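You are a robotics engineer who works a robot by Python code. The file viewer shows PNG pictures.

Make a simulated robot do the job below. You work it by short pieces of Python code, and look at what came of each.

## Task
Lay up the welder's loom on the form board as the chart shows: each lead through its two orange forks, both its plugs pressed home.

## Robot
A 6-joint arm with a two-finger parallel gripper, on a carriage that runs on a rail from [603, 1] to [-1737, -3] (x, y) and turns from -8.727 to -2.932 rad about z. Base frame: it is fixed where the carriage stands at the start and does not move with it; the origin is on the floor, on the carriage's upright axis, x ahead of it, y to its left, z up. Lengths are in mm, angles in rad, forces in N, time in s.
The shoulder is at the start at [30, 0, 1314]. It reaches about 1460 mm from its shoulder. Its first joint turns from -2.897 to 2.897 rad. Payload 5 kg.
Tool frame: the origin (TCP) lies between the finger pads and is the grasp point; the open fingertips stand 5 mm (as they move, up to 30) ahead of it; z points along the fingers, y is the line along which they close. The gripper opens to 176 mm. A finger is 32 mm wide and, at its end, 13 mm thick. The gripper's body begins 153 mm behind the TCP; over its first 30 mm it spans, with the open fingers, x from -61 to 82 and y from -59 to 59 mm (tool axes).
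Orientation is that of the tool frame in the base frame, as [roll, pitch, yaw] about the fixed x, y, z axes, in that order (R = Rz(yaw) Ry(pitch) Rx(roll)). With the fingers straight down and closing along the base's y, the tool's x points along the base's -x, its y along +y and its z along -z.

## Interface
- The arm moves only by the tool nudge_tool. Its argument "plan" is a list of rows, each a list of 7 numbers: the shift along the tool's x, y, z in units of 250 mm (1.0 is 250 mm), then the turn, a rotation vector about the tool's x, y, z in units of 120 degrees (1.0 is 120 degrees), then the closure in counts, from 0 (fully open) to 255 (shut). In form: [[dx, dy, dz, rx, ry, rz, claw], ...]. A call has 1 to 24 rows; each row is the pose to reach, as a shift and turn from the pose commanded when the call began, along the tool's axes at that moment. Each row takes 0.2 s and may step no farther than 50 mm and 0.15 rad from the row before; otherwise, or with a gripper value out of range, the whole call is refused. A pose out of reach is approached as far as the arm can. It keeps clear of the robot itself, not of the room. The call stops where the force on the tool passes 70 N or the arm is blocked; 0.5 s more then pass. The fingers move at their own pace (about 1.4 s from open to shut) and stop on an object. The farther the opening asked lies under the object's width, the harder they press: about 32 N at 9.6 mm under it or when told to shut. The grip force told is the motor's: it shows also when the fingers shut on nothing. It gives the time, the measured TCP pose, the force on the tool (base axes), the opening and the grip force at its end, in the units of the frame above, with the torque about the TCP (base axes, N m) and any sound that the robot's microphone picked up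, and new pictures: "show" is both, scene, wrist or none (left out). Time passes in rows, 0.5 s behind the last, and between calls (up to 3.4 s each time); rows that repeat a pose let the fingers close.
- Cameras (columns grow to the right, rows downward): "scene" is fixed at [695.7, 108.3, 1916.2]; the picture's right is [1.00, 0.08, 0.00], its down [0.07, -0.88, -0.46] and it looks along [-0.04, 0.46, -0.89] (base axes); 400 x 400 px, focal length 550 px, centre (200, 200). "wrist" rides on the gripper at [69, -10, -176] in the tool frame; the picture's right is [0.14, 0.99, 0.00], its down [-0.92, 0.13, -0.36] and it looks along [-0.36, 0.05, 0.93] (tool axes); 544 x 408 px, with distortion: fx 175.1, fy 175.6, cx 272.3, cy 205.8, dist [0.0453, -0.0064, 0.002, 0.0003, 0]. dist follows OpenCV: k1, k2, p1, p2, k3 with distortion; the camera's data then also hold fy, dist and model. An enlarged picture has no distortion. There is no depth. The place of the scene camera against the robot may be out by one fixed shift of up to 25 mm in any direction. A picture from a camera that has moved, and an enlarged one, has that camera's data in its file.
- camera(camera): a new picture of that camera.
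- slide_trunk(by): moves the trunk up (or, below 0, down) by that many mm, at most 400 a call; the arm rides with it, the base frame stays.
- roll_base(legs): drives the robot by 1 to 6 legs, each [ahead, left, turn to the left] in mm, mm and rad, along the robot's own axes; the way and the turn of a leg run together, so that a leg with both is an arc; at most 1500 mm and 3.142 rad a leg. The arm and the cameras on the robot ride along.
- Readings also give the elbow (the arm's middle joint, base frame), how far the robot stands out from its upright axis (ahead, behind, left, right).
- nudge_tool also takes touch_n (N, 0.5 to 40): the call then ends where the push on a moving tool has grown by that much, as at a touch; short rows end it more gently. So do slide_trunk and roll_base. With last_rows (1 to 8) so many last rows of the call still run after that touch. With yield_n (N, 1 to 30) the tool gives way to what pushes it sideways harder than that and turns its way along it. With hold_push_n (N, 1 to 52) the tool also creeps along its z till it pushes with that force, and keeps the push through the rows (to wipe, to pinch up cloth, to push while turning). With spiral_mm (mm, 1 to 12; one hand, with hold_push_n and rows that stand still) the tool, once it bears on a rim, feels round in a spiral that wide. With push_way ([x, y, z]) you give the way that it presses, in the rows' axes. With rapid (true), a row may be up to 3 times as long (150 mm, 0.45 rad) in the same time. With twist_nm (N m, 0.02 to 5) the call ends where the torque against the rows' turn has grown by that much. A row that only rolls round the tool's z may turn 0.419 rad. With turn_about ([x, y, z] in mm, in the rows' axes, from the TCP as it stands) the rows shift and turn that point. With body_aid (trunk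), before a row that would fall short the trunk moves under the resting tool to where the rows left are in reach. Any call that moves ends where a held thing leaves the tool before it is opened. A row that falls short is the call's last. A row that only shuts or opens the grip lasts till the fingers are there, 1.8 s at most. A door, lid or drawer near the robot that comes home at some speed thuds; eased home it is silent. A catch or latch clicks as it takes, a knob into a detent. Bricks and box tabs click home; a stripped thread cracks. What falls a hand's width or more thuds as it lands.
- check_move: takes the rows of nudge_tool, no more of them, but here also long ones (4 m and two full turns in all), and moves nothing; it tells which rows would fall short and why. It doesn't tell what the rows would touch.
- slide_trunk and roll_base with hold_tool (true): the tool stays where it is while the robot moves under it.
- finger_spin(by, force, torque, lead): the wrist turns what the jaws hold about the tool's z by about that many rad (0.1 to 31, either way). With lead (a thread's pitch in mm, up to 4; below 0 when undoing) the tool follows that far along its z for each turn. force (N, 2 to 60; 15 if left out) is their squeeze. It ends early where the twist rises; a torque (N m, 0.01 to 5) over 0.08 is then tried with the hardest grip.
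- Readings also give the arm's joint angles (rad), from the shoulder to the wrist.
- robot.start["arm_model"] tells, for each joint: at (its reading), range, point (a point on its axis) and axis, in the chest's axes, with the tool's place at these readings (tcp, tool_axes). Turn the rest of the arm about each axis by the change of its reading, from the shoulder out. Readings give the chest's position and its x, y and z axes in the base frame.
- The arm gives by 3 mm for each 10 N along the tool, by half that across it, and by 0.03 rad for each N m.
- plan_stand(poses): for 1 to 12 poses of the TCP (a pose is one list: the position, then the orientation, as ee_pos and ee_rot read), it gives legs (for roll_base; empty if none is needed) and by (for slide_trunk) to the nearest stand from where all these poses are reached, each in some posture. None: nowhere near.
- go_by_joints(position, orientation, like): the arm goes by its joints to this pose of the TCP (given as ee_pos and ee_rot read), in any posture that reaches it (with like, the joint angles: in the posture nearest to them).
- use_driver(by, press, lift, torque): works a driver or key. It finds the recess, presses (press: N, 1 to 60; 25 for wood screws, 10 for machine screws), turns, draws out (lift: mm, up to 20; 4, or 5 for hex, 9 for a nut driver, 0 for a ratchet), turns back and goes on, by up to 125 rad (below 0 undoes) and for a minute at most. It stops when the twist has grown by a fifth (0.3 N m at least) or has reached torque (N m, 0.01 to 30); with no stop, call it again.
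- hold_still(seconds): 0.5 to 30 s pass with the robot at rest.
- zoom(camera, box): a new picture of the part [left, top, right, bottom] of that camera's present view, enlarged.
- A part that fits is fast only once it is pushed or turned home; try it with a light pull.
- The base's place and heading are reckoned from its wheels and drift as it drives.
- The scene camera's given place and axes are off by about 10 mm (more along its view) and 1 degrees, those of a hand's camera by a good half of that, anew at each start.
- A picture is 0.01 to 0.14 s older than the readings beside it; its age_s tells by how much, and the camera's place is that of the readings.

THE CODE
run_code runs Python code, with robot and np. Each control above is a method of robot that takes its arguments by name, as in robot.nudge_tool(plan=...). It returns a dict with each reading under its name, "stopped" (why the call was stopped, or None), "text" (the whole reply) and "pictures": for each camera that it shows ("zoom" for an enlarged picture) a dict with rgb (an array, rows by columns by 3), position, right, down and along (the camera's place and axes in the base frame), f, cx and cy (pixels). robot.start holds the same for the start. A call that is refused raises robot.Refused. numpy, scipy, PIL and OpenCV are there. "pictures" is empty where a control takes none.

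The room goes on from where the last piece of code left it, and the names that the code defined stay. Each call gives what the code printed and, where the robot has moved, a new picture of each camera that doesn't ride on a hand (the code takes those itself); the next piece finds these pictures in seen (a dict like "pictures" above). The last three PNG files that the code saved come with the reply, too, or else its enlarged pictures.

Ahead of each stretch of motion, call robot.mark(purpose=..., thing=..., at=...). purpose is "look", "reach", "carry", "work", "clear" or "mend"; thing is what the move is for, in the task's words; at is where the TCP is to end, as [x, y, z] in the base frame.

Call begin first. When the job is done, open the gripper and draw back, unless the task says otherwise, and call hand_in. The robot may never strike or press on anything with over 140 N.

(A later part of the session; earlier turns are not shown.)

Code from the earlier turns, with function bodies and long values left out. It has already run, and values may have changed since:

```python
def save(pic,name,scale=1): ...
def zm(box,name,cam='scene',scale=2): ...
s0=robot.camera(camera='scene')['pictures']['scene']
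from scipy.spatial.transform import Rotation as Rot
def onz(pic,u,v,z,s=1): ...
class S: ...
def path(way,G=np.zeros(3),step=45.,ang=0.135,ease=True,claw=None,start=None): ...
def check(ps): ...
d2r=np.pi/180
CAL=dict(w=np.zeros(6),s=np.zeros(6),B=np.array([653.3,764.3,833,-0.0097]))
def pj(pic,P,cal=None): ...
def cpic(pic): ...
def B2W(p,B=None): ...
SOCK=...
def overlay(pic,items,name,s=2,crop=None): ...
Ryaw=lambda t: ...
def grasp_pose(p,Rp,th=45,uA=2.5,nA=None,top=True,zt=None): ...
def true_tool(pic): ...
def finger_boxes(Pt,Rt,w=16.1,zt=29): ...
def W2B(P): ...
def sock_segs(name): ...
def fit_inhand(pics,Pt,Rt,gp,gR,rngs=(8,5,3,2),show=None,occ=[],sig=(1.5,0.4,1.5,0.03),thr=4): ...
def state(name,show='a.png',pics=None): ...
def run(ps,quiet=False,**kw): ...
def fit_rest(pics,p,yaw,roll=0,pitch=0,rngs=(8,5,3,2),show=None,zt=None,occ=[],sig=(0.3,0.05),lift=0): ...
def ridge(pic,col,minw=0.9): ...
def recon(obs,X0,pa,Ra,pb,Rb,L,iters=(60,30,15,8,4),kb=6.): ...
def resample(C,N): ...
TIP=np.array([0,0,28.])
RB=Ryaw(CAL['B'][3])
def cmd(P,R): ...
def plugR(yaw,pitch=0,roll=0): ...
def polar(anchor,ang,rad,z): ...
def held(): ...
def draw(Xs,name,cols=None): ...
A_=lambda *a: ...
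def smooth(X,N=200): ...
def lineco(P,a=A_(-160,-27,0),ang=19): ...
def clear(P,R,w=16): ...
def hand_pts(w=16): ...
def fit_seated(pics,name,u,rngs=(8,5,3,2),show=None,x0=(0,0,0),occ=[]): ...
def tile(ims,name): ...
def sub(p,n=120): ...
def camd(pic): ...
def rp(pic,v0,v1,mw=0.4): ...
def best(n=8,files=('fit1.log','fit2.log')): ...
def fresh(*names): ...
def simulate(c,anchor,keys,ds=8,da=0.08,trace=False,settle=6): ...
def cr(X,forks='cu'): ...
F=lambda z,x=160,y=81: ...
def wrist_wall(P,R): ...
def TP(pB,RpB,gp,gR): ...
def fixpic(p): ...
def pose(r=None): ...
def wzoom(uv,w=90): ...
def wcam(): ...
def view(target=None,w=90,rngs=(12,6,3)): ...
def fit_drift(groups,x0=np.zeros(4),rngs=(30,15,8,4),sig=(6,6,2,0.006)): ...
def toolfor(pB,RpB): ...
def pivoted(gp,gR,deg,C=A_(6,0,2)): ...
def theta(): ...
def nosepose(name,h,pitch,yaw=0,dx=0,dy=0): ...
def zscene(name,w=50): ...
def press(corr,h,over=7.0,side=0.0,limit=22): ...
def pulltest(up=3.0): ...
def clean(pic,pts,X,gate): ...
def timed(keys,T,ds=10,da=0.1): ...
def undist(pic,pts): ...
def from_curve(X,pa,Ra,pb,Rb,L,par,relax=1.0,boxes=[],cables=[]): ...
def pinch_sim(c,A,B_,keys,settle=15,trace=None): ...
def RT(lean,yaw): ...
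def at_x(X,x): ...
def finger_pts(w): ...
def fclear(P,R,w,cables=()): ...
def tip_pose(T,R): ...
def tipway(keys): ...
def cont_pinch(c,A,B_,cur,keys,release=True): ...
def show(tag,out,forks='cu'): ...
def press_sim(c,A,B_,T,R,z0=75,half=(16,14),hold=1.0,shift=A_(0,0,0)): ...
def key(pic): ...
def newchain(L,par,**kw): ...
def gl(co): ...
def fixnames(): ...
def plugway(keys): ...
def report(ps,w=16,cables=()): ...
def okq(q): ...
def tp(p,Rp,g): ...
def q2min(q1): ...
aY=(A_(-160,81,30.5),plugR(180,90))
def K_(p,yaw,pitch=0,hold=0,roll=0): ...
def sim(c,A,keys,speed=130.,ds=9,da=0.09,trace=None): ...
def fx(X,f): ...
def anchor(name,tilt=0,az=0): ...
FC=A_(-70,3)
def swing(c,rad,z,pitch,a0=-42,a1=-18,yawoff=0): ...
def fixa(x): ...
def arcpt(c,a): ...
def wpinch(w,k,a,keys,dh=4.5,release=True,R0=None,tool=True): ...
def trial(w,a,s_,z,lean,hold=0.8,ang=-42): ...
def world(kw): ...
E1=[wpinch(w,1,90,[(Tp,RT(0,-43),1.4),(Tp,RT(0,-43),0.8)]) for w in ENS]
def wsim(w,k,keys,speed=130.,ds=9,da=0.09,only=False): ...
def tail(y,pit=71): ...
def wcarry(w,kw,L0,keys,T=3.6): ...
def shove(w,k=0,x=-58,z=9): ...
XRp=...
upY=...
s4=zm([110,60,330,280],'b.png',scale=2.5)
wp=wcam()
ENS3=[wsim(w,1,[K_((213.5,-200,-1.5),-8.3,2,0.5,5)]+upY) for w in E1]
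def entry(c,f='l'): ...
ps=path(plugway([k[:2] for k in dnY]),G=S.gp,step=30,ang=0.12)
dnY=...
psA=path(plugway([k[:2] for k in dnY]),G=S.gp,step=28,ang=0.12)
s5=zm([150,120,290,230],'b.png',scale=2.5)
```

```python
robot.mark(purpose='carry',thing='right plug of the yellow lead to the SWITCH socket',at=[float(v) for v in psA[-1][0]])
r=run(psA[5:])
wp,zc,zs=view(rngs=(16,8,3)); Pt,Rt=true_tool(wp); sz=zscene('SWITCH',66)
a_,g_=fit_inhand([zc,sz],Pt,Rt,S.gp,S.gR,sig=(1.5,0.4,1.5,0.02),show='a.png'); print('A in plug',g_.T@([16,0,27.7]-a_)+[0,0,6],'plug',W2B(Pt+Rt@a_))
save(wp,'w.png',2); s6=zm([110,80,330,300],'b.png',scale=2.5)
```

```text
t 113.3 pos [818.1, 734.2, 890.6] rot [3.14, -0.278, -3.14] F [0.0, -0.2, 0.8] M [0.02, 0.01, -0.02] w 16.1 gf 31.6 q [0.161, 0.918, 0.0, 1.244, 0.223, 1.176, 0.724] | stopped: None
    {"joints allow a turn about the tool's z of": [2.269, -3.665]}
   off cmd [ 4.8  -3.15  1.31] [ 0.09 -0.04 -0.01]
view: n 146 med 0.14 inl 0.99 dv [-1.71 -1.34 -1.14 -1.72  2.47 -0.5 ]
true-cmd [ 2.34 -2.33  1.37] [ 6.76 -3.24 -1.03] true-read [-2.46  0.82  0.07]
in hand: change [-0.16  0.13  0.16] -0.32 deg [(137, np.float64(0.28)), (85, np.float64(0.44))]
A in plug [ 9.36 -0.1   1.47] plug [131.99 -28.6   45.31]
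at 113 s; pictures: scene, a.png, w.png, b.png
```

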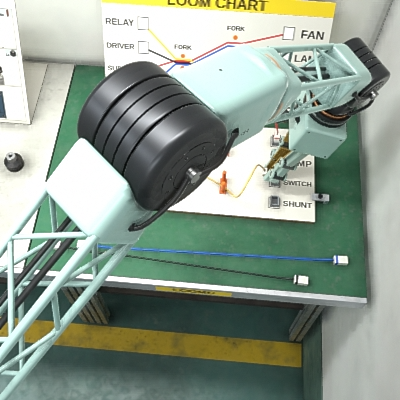

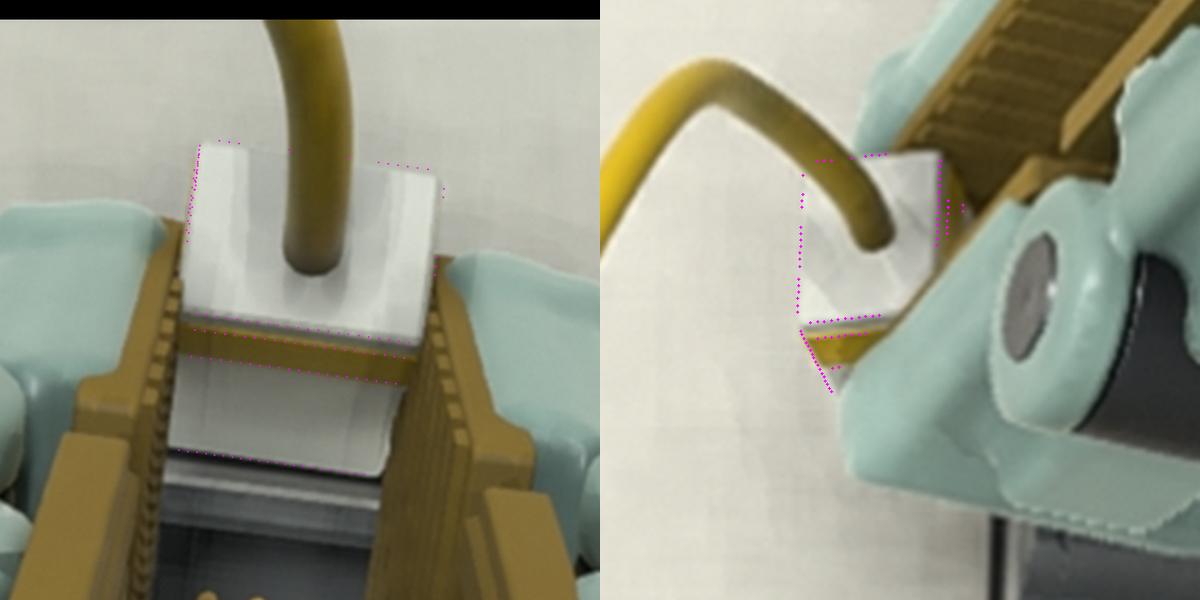

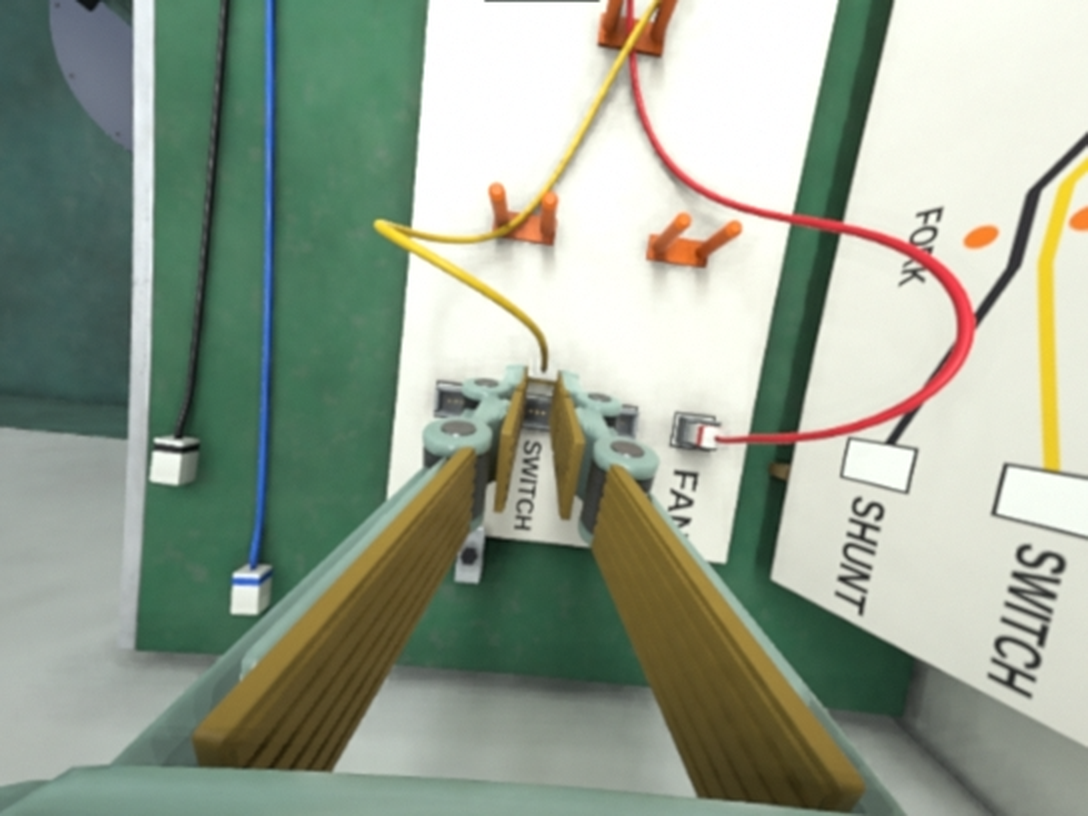

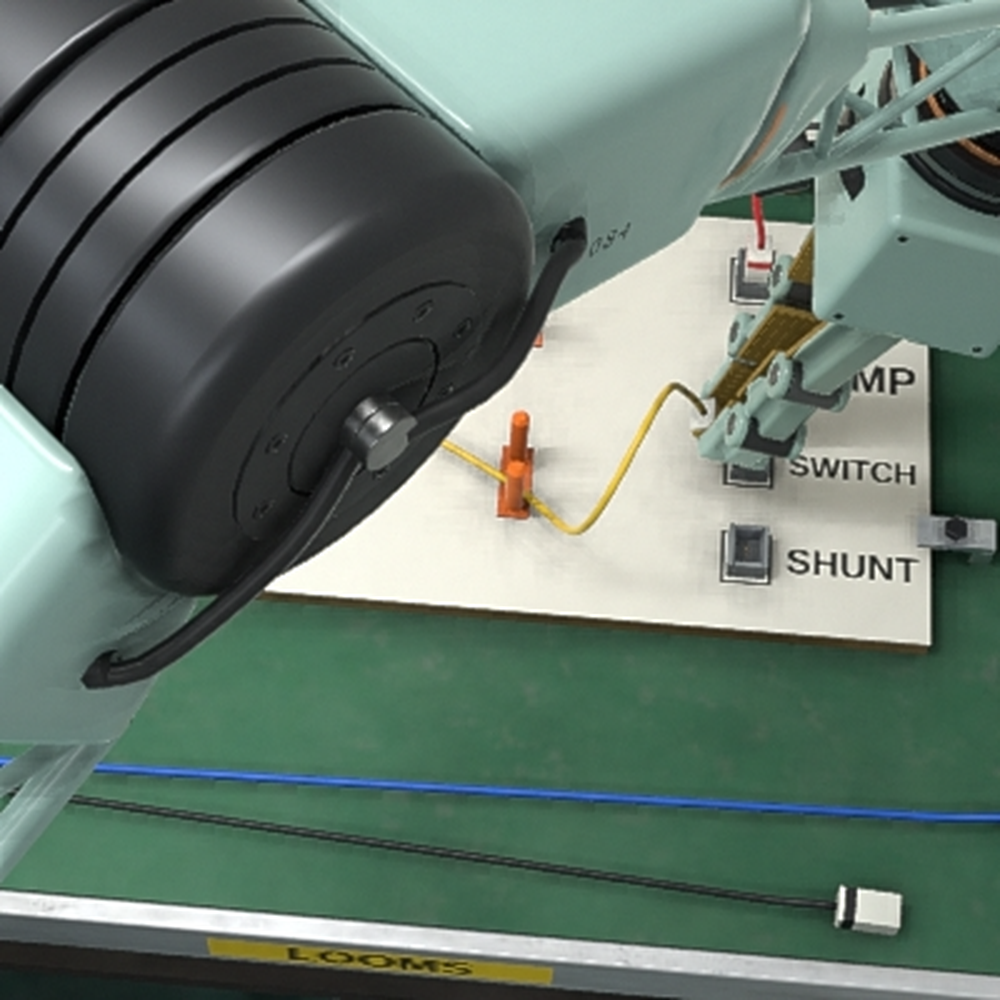

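```python
S.gp,S.gR=a_,g_; S.off=(Pt-S.P,Rt@S.R.T)
def pivot_rows(y,z,push=10.0,lean=16.0):
    Rp=plugR(0,theta()+lean); x0=150.7-(Rp@[28,0,6])[0]; x1=held()[0][0]+S.off[0][0]
    return [(*toolfor(A_(x,y,z_),Rp),255) for x,z_ in((x0-3.5,z+6),(x0-2.5,z+1),(x0,z),(x0+push/4,z),(x0+push/2,z),(x0+push*.75,z),(x0+push,z))]
ps=pivot_rows(-27,34.3,10.5); print(theta(),[W2B(p_+S.off[0]+r_@S.gp).round(1).tolist() for p_,r_,c_ in ps],clear(*ps[-1][:2]),wrist_wall(*ps[-1][:2])[0])
assert check(ps).startswith('every')
robot.mark(purpose='work',thing='stand the yellow plug upright against the SWITCH socket',at=[float(x) for x in ps[-1][0]])
r=run(ps,touch_n=20)
wp,zc,zs=view(); Pt,Rt=true_tool(wp); sz=zscene('SWITCH',66)
gp1,gR1=pivoted(S.gp,S.gR,18)
a_,g_=fit_inhand([zc,sz],Pt,Rt,gp1,gR1,rngs=(14,8,5,3,2),sig=(2,0.4,2,0.1),show='a.png',occ=[(B2W((*SOCK['SWITCH'],6.25)),Ryaw(CAL['B'][3]),(9.3,11.3,6.9),0)])
print('theta',np.degrees(np.arctan2(g_[2,0],-g_[2,2])),'A in plug',g_.T@([16,0,27.7]-a_)+[0,0,6],'nose',W2B(Pt+Rt@(a_+28*g_[:,0])))
```

```text
53.712247983216855 [[131.8, -27.1, 40.4], [132.8, -27.1, 35.4], [135.3, -27.1, 34.4], [138.0, -27.1, 34.4], [140.6, -27.1, 34.4], [143.2, -27.1, 34.4], [145.8, -27.1, 34.4]] {'chart': 140, 'wall': 29, 'posts': 93, 'board': 13, 'table': 25} 33
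t 115.2 pos [825.1, 738.9, 878.1] rot [-3.137, -0.303, -3.139] F [-14.3, 1.0, 3.5] M [-0.01, 0.58, 0.03] w 16.1 gf 31.7 q [0.169, 0.955, 0.0, 1.196, 0.232, 1.215, 0.716] | stopped: None
    {"joints allow a turn about the tool's z of": [2.269, -3.665]}
   off cmd [-2.11 -0.17 -0.1 ] [0.13 1.17 0.08]
view: n 122 med 0.08 inl 0.98 dv [-0.06  0.04 -0.45 -0.06  0.04  1.06]
true-cmd [-3.31 -0.38  0.1 ] [ 2.13 18.94  1.12] true-read [-1.2  -0.21  0.21]
in hand: change [ 0.72 -0.19 -0.25] -6.09 deg [(153, np.float64(0.31)), (133, np.float64(0.34))]
theta 65.62011791360459 A in plug [11.34  0.09  2.21] nose [144.55 -25.45   7.13]
at 115 s; pictures: scene, a.png
```

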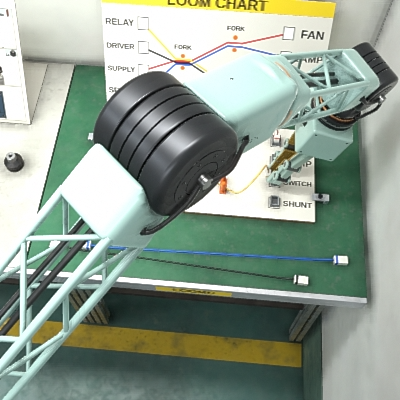

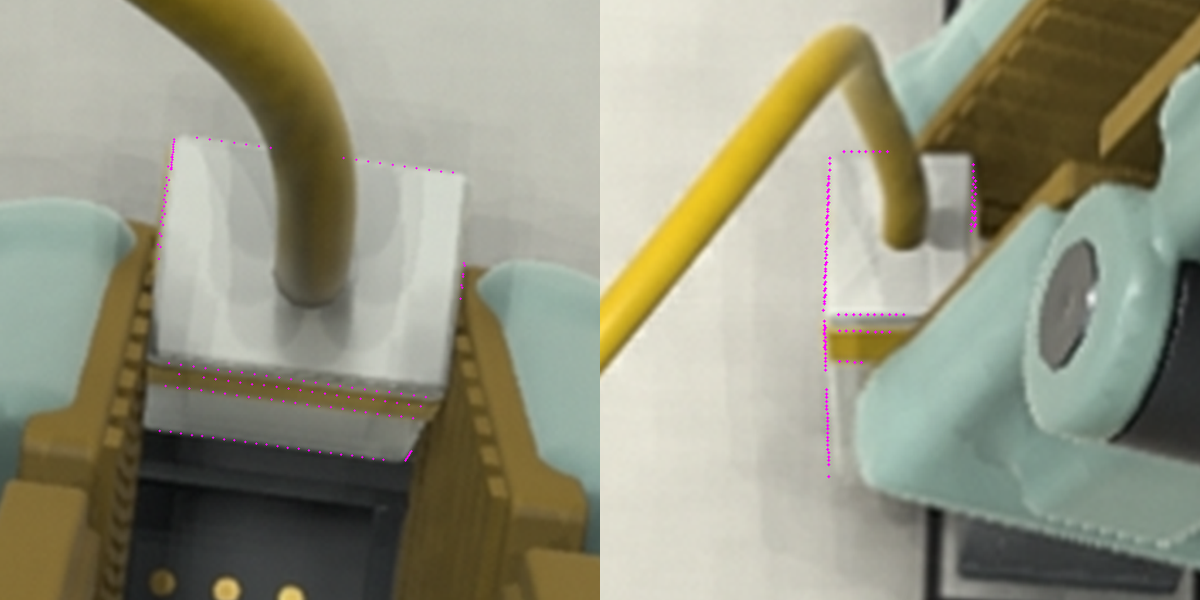

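```python
S.gp,S.gR=a_,g_; Cp=A_(6.5,0,2)
push=[(S.P+[1.5,0,0],S.R,255),(S.P+[3.0,0,0],S.R,255),(S.P+[3.0,0,0],S.R,255)]
S.gp,S.gR=pivoted(S.gp,S.gR,7.0,Cp); S.gp[1]=0.2
S.off=(A_(2.0,-1.3,1.0),Rot.from_rotvec([0.004,-0.002,0]).as_matrix())
pit=theta()+15.6
ps=push+[(*nosepose('SWITCH',h,pit,dx=dx),255) for dx,h in((-16.5,-5),(-17,0.5),(-13,5.5),(-6,6),(0,5))]
print(pit,[(p_-S.P).round(1).tolist() for p_,r_,c_ in ps],clear(ps[-1][0]+S.off[0],ps[-1][1]),wrist_wall(*ps[-1][:2])[0]); assert check(ps).startswith('every')
r=run(ps[:3],quiet=True); print(r['force'])
robot.mark(purpose='carry',thing='right plug of the yellow lead to the SWITCH socket',at=[float(x) for x in ps[-1][0]])
r=run(ps[3:])
wp,zc,zs=view(); Pt,Rt=true_tool(wp); sz=zscene('SWITCH',66)
a_,g_=fit_inhand([zc,sz],Pt,Rt,S.gp,S.gR,rngs=(12,8,5,3,2),sig=(2,0.4,2,0.08)); S.gp,S.gR=a_,g_
a_,g_=state('SWITCH'); print(theta(),'A',g_.T@([16,0,27.7]-a_)+[0,0,6])
overlay(zc,[(pj(zc,sock_segs('SWITCH')),(0,255,255))],'b.png',2)
```

```text
88.22011791360457 [[1.5, 0.0, 0.0], [3.0, 0.0, 0.0], [3.0, 0.0, 0.0], [-4.8, -1.1, -0.0], [-5.3, -1.1, 5.5], [-1.3, -1.1, 10.5], [5.7, -1.1, 11.0], [11.7, -1.1, 10.0]] {'chart': 146, 'wall': 18, 'posts': 107, 'board': 24, 'table': 36} 24
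[-12.5, -0.6, 2.8]
t 117.5 pos [841.4, 736.1, 886.9] rot [-3.136, -0.275, -3.141] F [0.3, 0.0, -0.6] M [0.03, 0.08, 0.02] w 16.1 gf 31.1 q [0.176, 0.949, 0.0, 1.178, 0.209, 1.216, 0.721] | stopped: None
    {"joints allow a turn about the tool's z of": [2.269, -3.665]}
   off cmd [ 2.51 -1.86 -1.27] [-0.08  0.04  0.04]
view: n 332 med 0.07 inl 0.91 dv [-0.96  0.05 -2.25 -3.23  1.61  0.77]
true-cmd [ 1.55 -1.59  0.51] [ 1.86 -0.8   0.26] true-read [-0.96  0.26  1.78]
in hand: change [-0.24 -0.32  0.42] 3.56 deg [(151, np.float64(0.41)), (206, np.float64(0.35))]
in hand: change [ 0.   -0.01 -0.01] 0.02 deg [(151, np.float64(0.42)), (206, np.float64(0.34))]
nose rel socket rim [-2.12 -0.71  4.07] dir [-1.87 -0.13]
76.18196255178479 A [11.73  0.13  3.47]
at 117 s; pictures: scene, a.png, b.png
```

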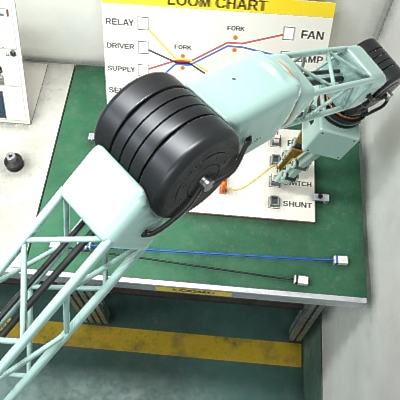

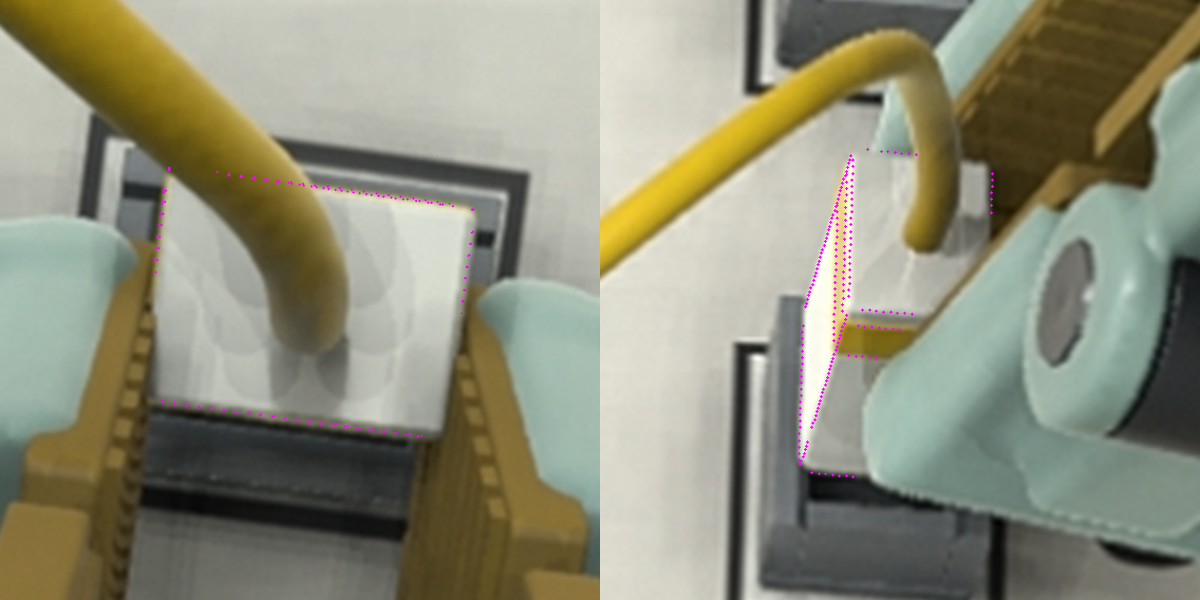

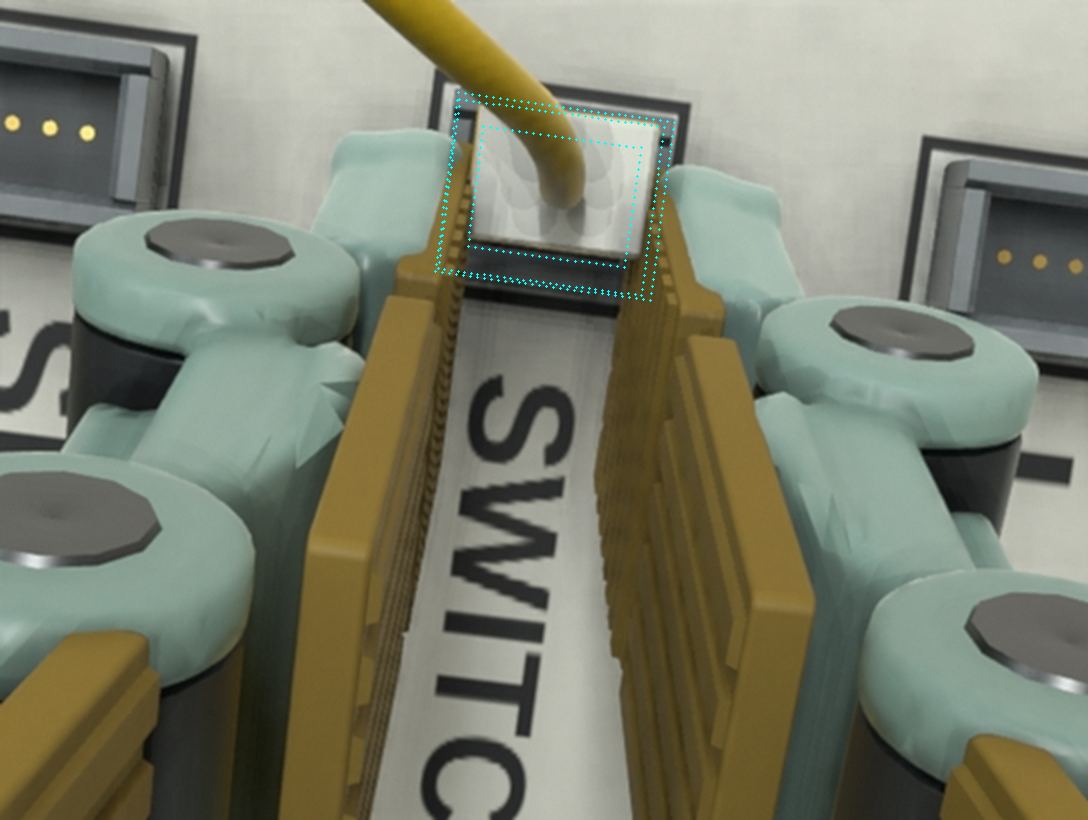

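```python
S.gp,S.gR=a_,g_; S.off=(Pt-S.P,Rt@S.R.T)
def press2(name,h0,yaw=0,pitch=90,over=7.0,side=0.0,limit=24):
    hs=[h0,min(h0,2.5),0.5,-2,-4,-6,-8,-10]+list(-10-np.linspace(0,over,5)[1:])
    ps=[(*nosepose(name,h,pitch,yaw,dx=side*max(0,-h-10)),255) for h in hs]; S.seat=ps[7][0].copy()
    assert check(ps).startswith('every')
    robot.mark(purpose='work',thing='press the plug home in '+name,at=[float(x) for x in S.seat])
    return run(ps,touch_n=limit)
r=press2('SWITCH',3.8,side=-0.1,over=6.5)
wp,zc,zs=view(); Pt,Rt=true_tool(wp); sz=zscene('SWITCH',66)
a_,g_=state('SWITCH')
```

```text
t 120.1 pos [841.8, 737.7, 874.1] rot [-3.138, -0.25, -3.137] F [-3.1, -5.8, 16.2] M [-0.17, 0.45, 0.14] w 16.1 gf 31.8 q [0.169, 0.953, 0.0, 1.199, 0.194, 1.173, 0.726] | stopped: None
    {"joints allow a turn about the tool's z of": [2.269, -3.665], 'heard': 'snap'}
   off cmd [ 2.71 -0.88  5.84] [-0.09  0.48  0.25]
view: n 284 med 0.03 inl 0.92 dv [ 0.82 -0.37 -1.65 -3.76  2.81  0.73]
true-cmd [ 2.06 -1.79  7.47] [2.25 3.13 1.59] true-read [-0.65 -0.91  1.63]
in hand: change [-0.11  0.    0.06] 1.45 deg [(169, np.float64(0.48)), (140, np.float64(0.71))]
nose rel socket rim [-0.92 -0.21 -9.54] dir [-1.68  0.02]
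at 120 s; pictures: scene, a.png
```

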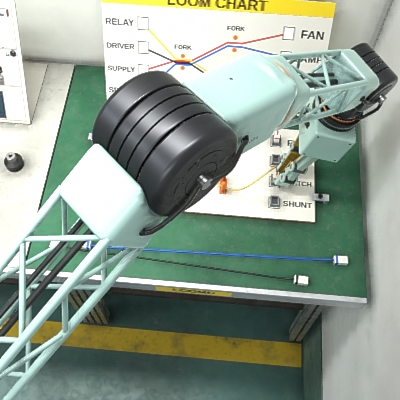

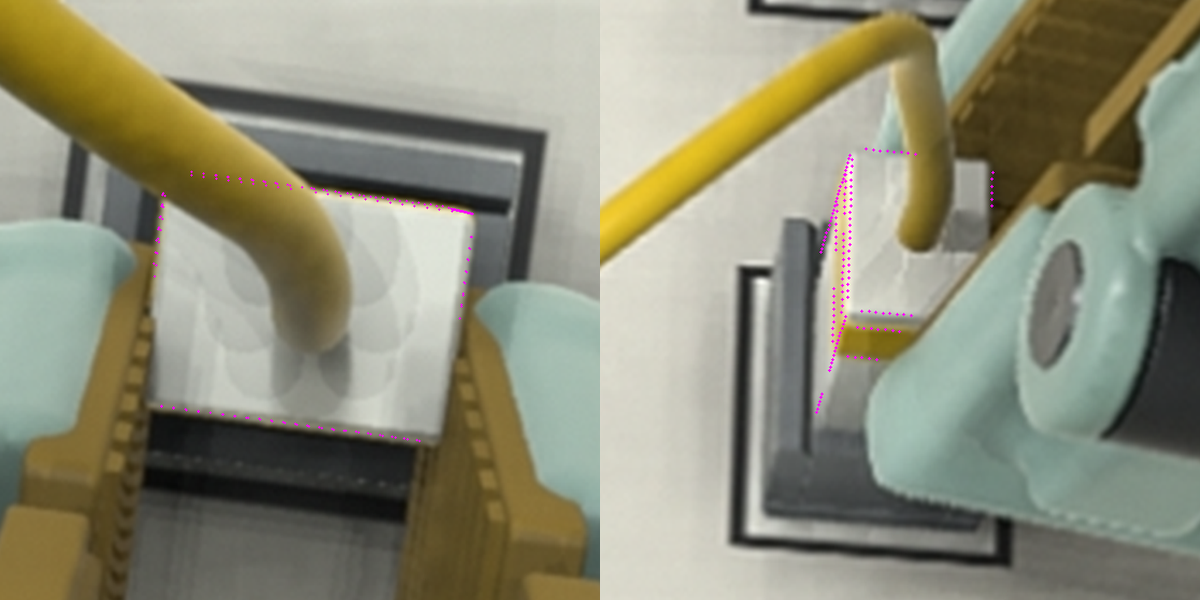

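```python
robot.mark(purpose='work',thing='light pull on the yellow plug in SWITCH',at=[float(v) for v in S.seat])
r=pulltest(4.0)
wp,zc,zs=view(); Pt,Rt=true_tool(wp); sz=zscene('SWITCH',66)
a_,g_=state('SWITCH',show=None)
zA=wzoom((300,60),170); zB=wzoom((430,150),190); zC=wzoom((235,130),130); s7=zm([190,80,330,220],'b.png',scale=2); save(wp,'w.png',2); save(zA,'a.png',2)
```

```text
t 121.0 pos [841.4, 737.6, 874.5] rot [-3.139, -0.238, -3.139] F [-1.4, -2.3, -4.9] M [-0.04, -0.12, 0.07] w 16.1 gf 31.3 q [0.166, 0.944, 0.0, 1.213, 0.187, 1.157, 0.733] | stopped: None
    {"joints allow a turn about the tool's z of": [2.269, -3.665]}
   off cmd [ 1.66 -0.99 -4.26] [-0.04 -0.21  0.12]
view: n 287 med 0.08 inl 0.93 dv [ 0.32  0.27 -1.1   1.35  3.41  0.46]
true-cmd [ 1.18 -1.89 -2.94] [ 2.25 -3.56  0.97] true-read [-0.49 -0.9   1.32]
in hand: change [-0.1   0.01 -0.12] 1.56 deg [(169, np.float64(0.45)), (136, np.float64(0.76))]
nose rel socket rim [-0.91 -0.29 -9.4 ] dir [-1.4   0.02]
at 121 s; pictures: scene, b.png, w.png, a.png
```

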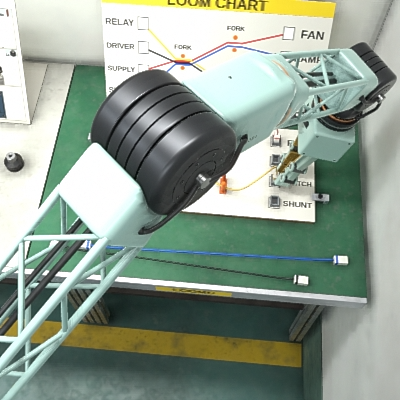

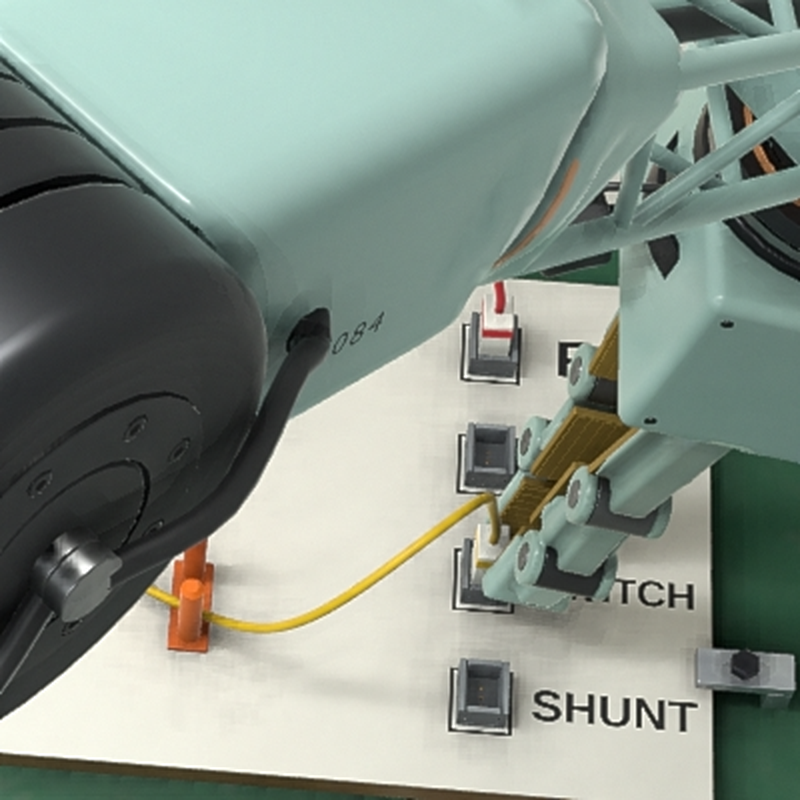

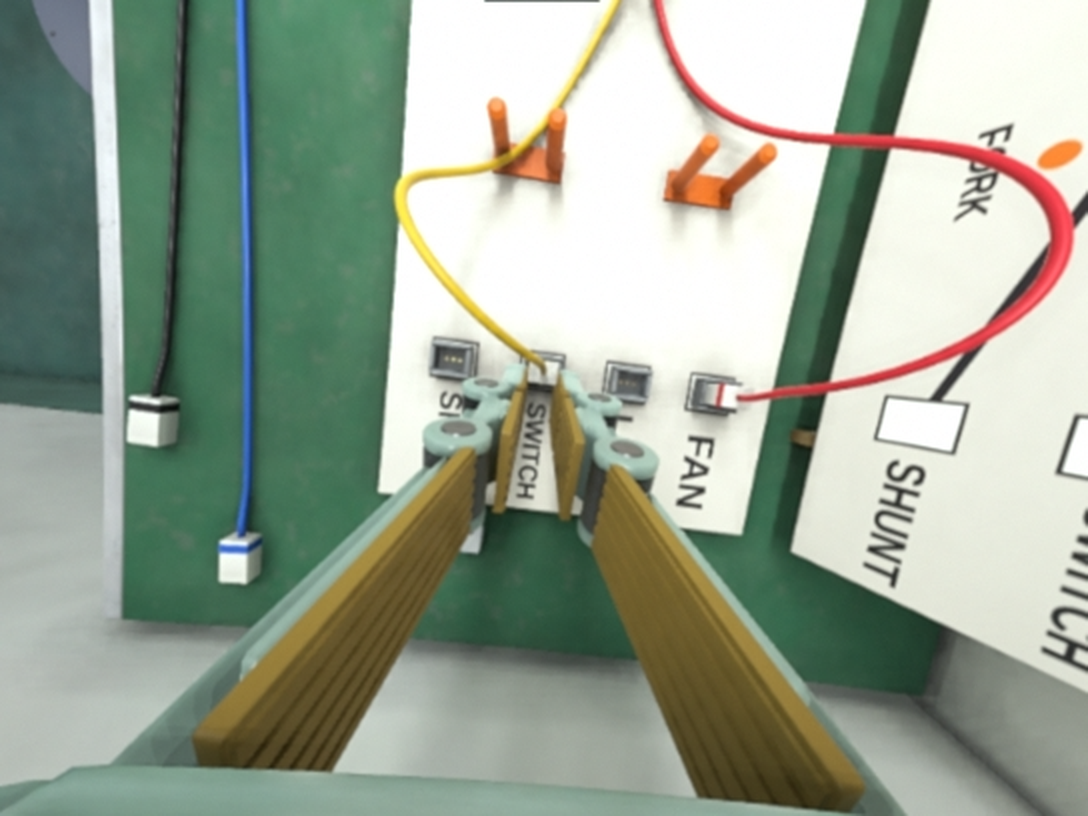

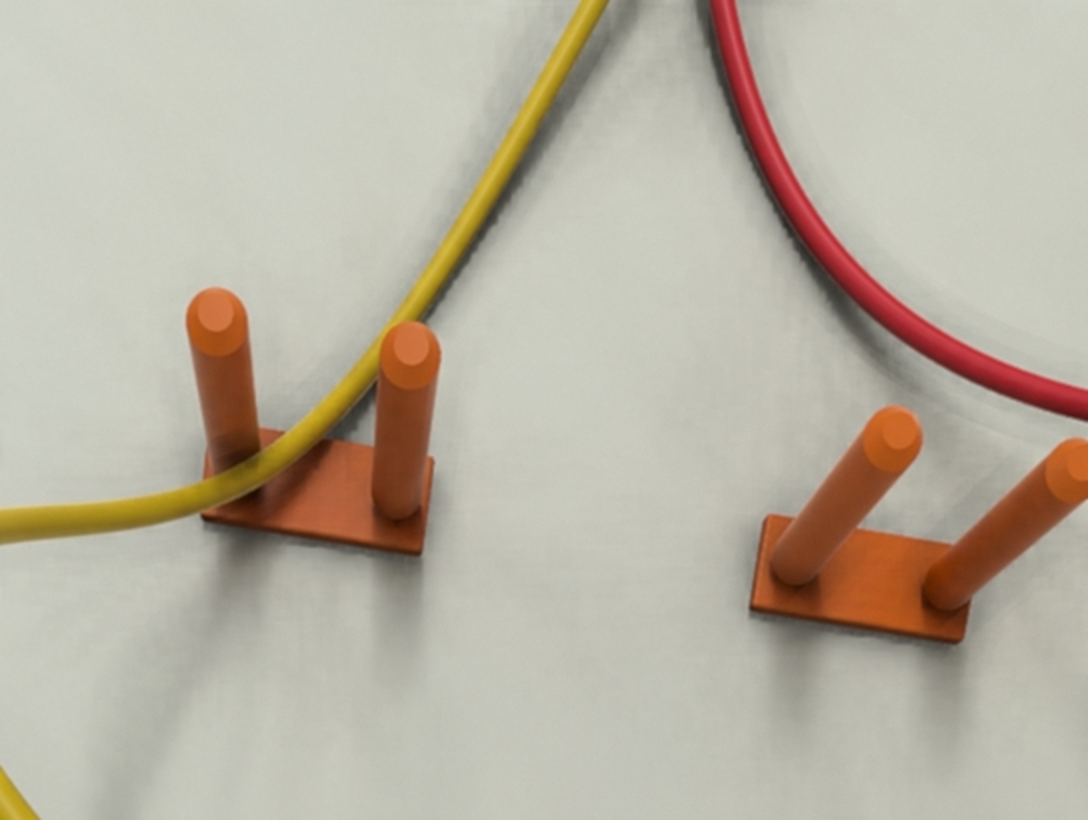

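```python
fixnames()
aS=(A_(160,-27,30.5),plugR(0,90))
YD=[wsim(w,1,dnY+tail(-27,70)[1:]) for w in ENS3]; print([fx(w[1].X,'cl')+' red '+fx(w[0].X,'cu') for w in YD])
X0=resample(smooth(YD[0][1].X),51)
zC=wzoom((250,110),200)
obs=[(s7,clean(s7,ridge(s7,'yellow',0.6),X0[22:-2],20)),(zC,clean(zC,ridge(zC,'yellow',1.0),X0[15:-1],20)),(s5,clean(s5,ridge(s5,'yellow',0.6),X0[:20],12)),(s4,clean(s4,ridge(s4,'yellow',0.5),X0[1:11],14))]
XYf=recon(obs,X0,*aY,*aS,519,iters=(20,15,8,4,3),kb=3); print(cr(XYf,'cl'))
zl=zm([30,212,97,279],'b.png',scale=2)
pB,RBk=fit_rest([zl],B2W((-285.1,-224.6,-6)),176.5*d2r,rngs=(8,5,3,2),show='a.png',sig=(0.03,0.03)); print(W2B(pB))
print('table edge',[W2B(onz(cpic(s6),u,v,CAL['B'][2]-12,2.5)).round() for u,v in ((100,905),(880,978))])
draw([XYf,YD[0][1].X,YD[2][1].X,XRp],'c.png',['gold','blue','cyan','red'])
```

```text
['c[[7.1, 24.6]] l[[-6.3, 8.5]] red c[[-7.8, 24.2]] u[[5.1, 28.2]]', 'c[[7.1, 23.0]] l[[-6.6, 11.2]] red c[[-7.8, 22.4]] u[[6.9, 36.8]]', 'c[[6.0, 28.7]] l[[-6.3, 5.9]] red c[[-6.2, 26.1]] u[[54.5, 54.4]]']
{'c': [(5.1, 19.3)], 'l': [(-6.7, 10.7)]}
plug [377.48 538.47 827.7 ] yaw,roll,pitch [175.26   0.57   0.42] [(140, 0.71)]
[-284.46 -224.77   -5.72]
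table edge [array([-130., -282.,  -12.]), array([ 227., -284.,  -12.])]
at 121 s; pictures: b.png, a.png, c.png
```

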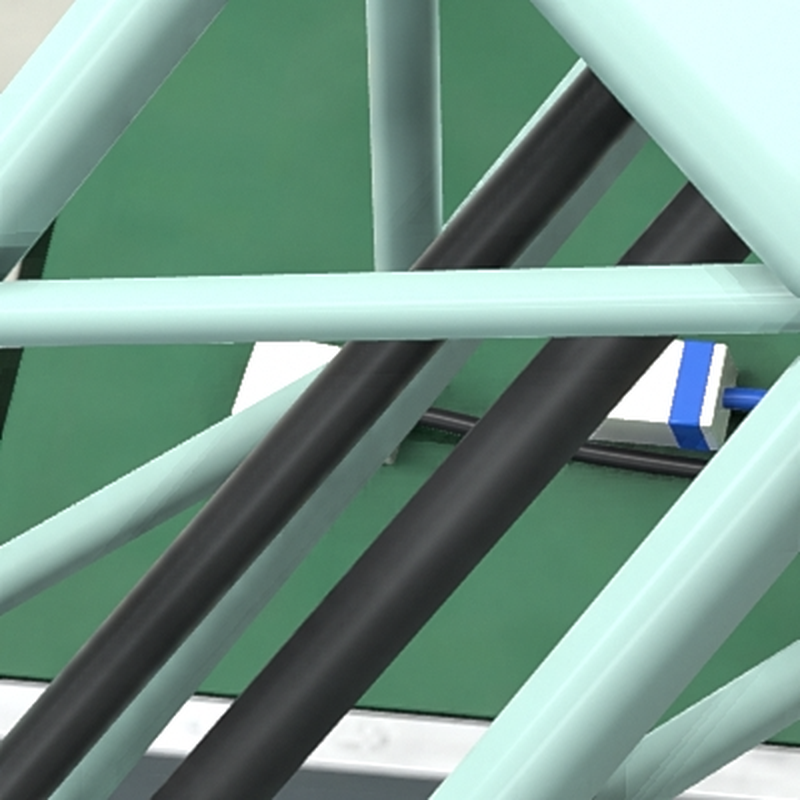

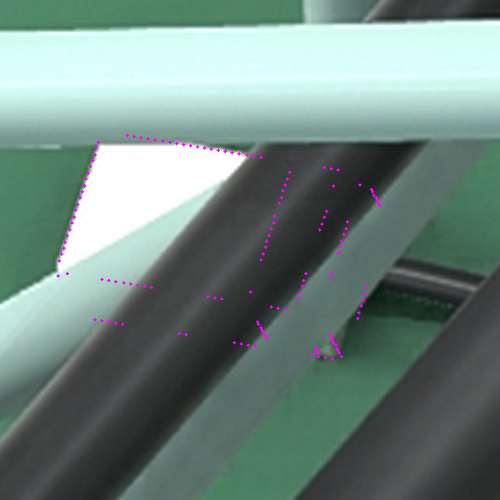

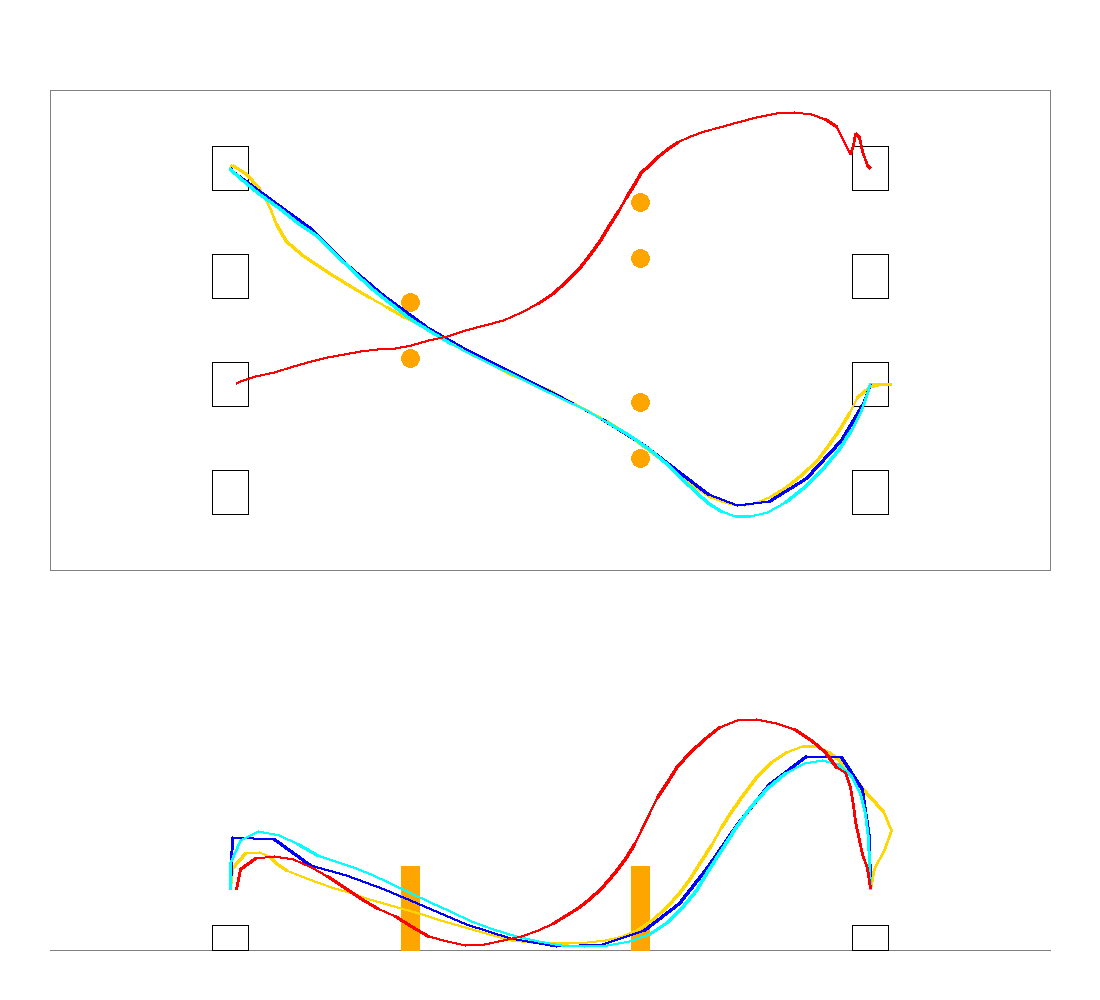

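```python
XYf[-8:,0]=np.minimum(XYf[-8:,0],160)
S.off=(A_(1.5,-1.3,0.8),np.eye(3))
pB=B2W((-285.1,-224.6,-6)); RBk=RB@plugR(176.5)
Pg,Rg=cmd(*grasp_pose(pB,RBk,45,3.0,3.8,True,zt=27.7)); pre=Pg-45*Rg[:,2]+[0,0,6]
Pseat=S.seat+[0,0,0.5]; R0_=S.R.copy(); Ttip=W2B(Pseat+S.off[0]+R0_@TIP); R0b=RB.T@R0_; print(Ttip)
way=tipway([(Ttip+[6,0,28],R0b),(Ttip+[12,2,88],RT(9,0)),(A_(140,-55,132),RT(10,0)),(A_(40,-130,122),RT(22,-2)),(A_(-130,-200,80),RT(38,-3))])+[(pre+Rg@TIP,Rg)]
ps=path(way,G=TIP,step=44,start=(Pseat,R0_)); ps=[(p_,r_,213 if i<4 else 207) for i,(p_,r_,c_) in enumerate(ps)]
report(ps,29,[XYf,XRp]); print([wrist_wall(p_,r_)[0] for p_,r_,c_ in ps[:6]])
```

```text
[172.86 -26.62  15.46]
[178. -27.  39.] 213 {'chart': 144, 'wall': 24, 'posts': 113, 'board': 35, 'table': 47} {'cab0': 12.2, 'cab1': 73.0} [0.17 1.19 0.19 1.2  0.74]
[183. -25.  81.] 213 {'chart': 156, 'wall': 30, 'posts': 127, 'board': 78, 'table': 90} {'cab0': 12.6, 'cab1': 85.2} [0.16 1.19 0.15 1.21 0.77]
[174. -32. 119.] 213 {'chart': 179, 'wall': 46, 'posts': 136, 'board': 116, 'table': 128} {'cab0': 27.4, 'cab1': 99.1} [0.15 1.22 0.13 1.21 0.79]
[140. -55. 132.] 213 {'chart': 206, 'wall': 77, 'posts': 121, 'board': 129, 'table': 141} {'cab0': 29.2, 'cab1': 123.2} [0.14 1.33 0.14 1.17 0.79]
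[105. -82. 130.] 207 {'chart': 229, 'wall': 94, 'posts': 101, 'board': 126, 'table': 138} {'cab0': 23.4, 'cab1': 151.3} [0.16 1.42 0.2  1.16 0.75]
[  70. -110.  126.] 207 {'chart': 251, 'wall': 102, 'posts': 91, 'board': 121, 'table': 133} {'cab0': 36.0, 'cab1': 162.2} [0.17 1.52 0.26 1.16 0.71]
[  33. -134.  121.] 207 {'chart': 271, 'wall': 112, 'posts': 86, 'board': 115, 'table': 127} {'cab0': 63.3, 'cab1': 166.9} [0.18 1.6  0.32 1.16 0.67]
[  -6. -154.  113.] 207 {'chart': 286, 'wall': 129, 'posts': 97, 'board': 108, 'table': 118} {'cab0': 92.4, 'cab1': 165.6} [0.18 1.69 0.38 1.15 0.63]
[ -45. -171.  104.] 207 {'chart': 300, 'wall': 147, 'posts': 122, 'board': 102, 'table': 107} {'cab0': 120.0, 'cab1': 157.1} [0.18 1.77 0.43 1.13 0.59]
[ -85. -187.   92.] 207 {'chart': 310, 'wall': 166, 'posts': 140, 'board': 95, 'table': 95} {'cab0': 140.2, 'cab1': 152.0} [0.18 1.85 0.49 1.12 0.54]
[-126. -199.   81.] 207 {'chart': 317, 'wall': 188, 'posts': 156, 'board': 91, 'table': 83} {'cab0': 137.7, 'cab1': 152.4} [0.17 1.92 0.55 1.11 0.49]
[-167. -209.   70.] 207 {'chart': 323, 'wall': 218, 'posts': 168, 'board': 88, 'table': 72} {'cab0': 146.7, 'cab1': 153.0} [0.15 1.99 0.61 1.07 0.44]
[-209. -217.   58.] 207 {'chart': 329, 'wall': 249, 'posts': 177, 'board': 86, 'table': 59} {'cab0': 163.4, 'cab1': 155.1} [0.12 2.06 0.67 1.04 0.4 ]
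[-250. -224.   46.] 207 {'chart': 333, 'wall': 282, 'posts': 186, 'board': 85, 'table': 46} {'cab0': 179.2, 'cab1': 165.1} [0.09 2.13 0.74 1.01 0.34]
[-269. -226.   40.] 207 {'chart': 334, 'wall': 296, 'posts': 186, 'board': 85, 'table': 41} {'cab0': 187.4, 'cab1': 171.0} [0.08 2.15 0.77 0.99 0.32]
every row is in reach
[29, 40, 60, 90, 99, 109]
at 121 s; pictures: scene
```

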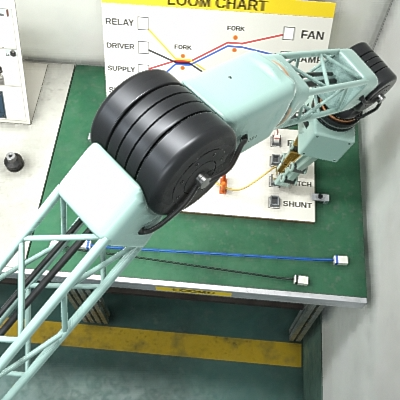

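```python
robot.mark(purpose='clear',thing='yellow plug in SWITCH',at=[float(v) for v in ps[2][0]])
r=run([(Pseat,R0_,255),(Pseat,R0_,213),(Pseat,R0_,213)]+ps[:3],quiet=True)
robot.mark(purpose='reach',thing='left plug of the black lead',at=[float(v) for v in Pg])
r=run(ps[3:])
wp,zc,zs=view(pB); Pt,Rt=true_tool(wp); save(wp,'w.png',2)
uv=pj(s0,pB)[0]; sz=robot.zoom(camera='scene',box=[float(uv[0]-33),float(uv[1]-33),float(uv[0]+33),float(uv[1]+33)])['pictures']['zoom']
pB2,RB2=fit_rest([zc,sz],pB,176.5*d2r,rngs=(14,8,5,3,2),show='a.png',occ=finger_boxes(Pt,Rt,w=33),sig=(0.05,0.02)); print(W2B(pB2))
s8=zm([110,80,330,300],'b.png',scale=2.5)
```

```text
t 125.7 pos [413.7, 534.7, 890.0] rot [3.139, -0.78, 3.084] F [1.3, -0.1, -0.2] M [-0.01, 0.0, -0.02] w 32.8 gf 0.1 q [0.08, 0.667, 0.0, 2.154, 0.77, 0.99, 0.316] | stopped: None
    {"joints allow a turn about the tool's z of": [2.618, -3.316]}
   off cmd [ 2.13 -3.07 -2.33] [ 0.09 -0.31  0.02]
view: n 176 med 0.12 inl 0.97 dv [-2.19 -0.77 -2.51  4.97  1.36  1.67]
true-cmd [ 1.08 -4.55  0.31] [ 1.12 -1.35 -2.02] true-read [-1.05 -1.48  2.65]
plug [376.73 535.78 827.97] yaw,roll,pitch [174.21  -0.32   1.06] [(219, 0.26), (29, 1.3)]
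[-285.22 -227.46   -5.44]
at 126 s; pictures: scene, w.png, a.png, b.png
```

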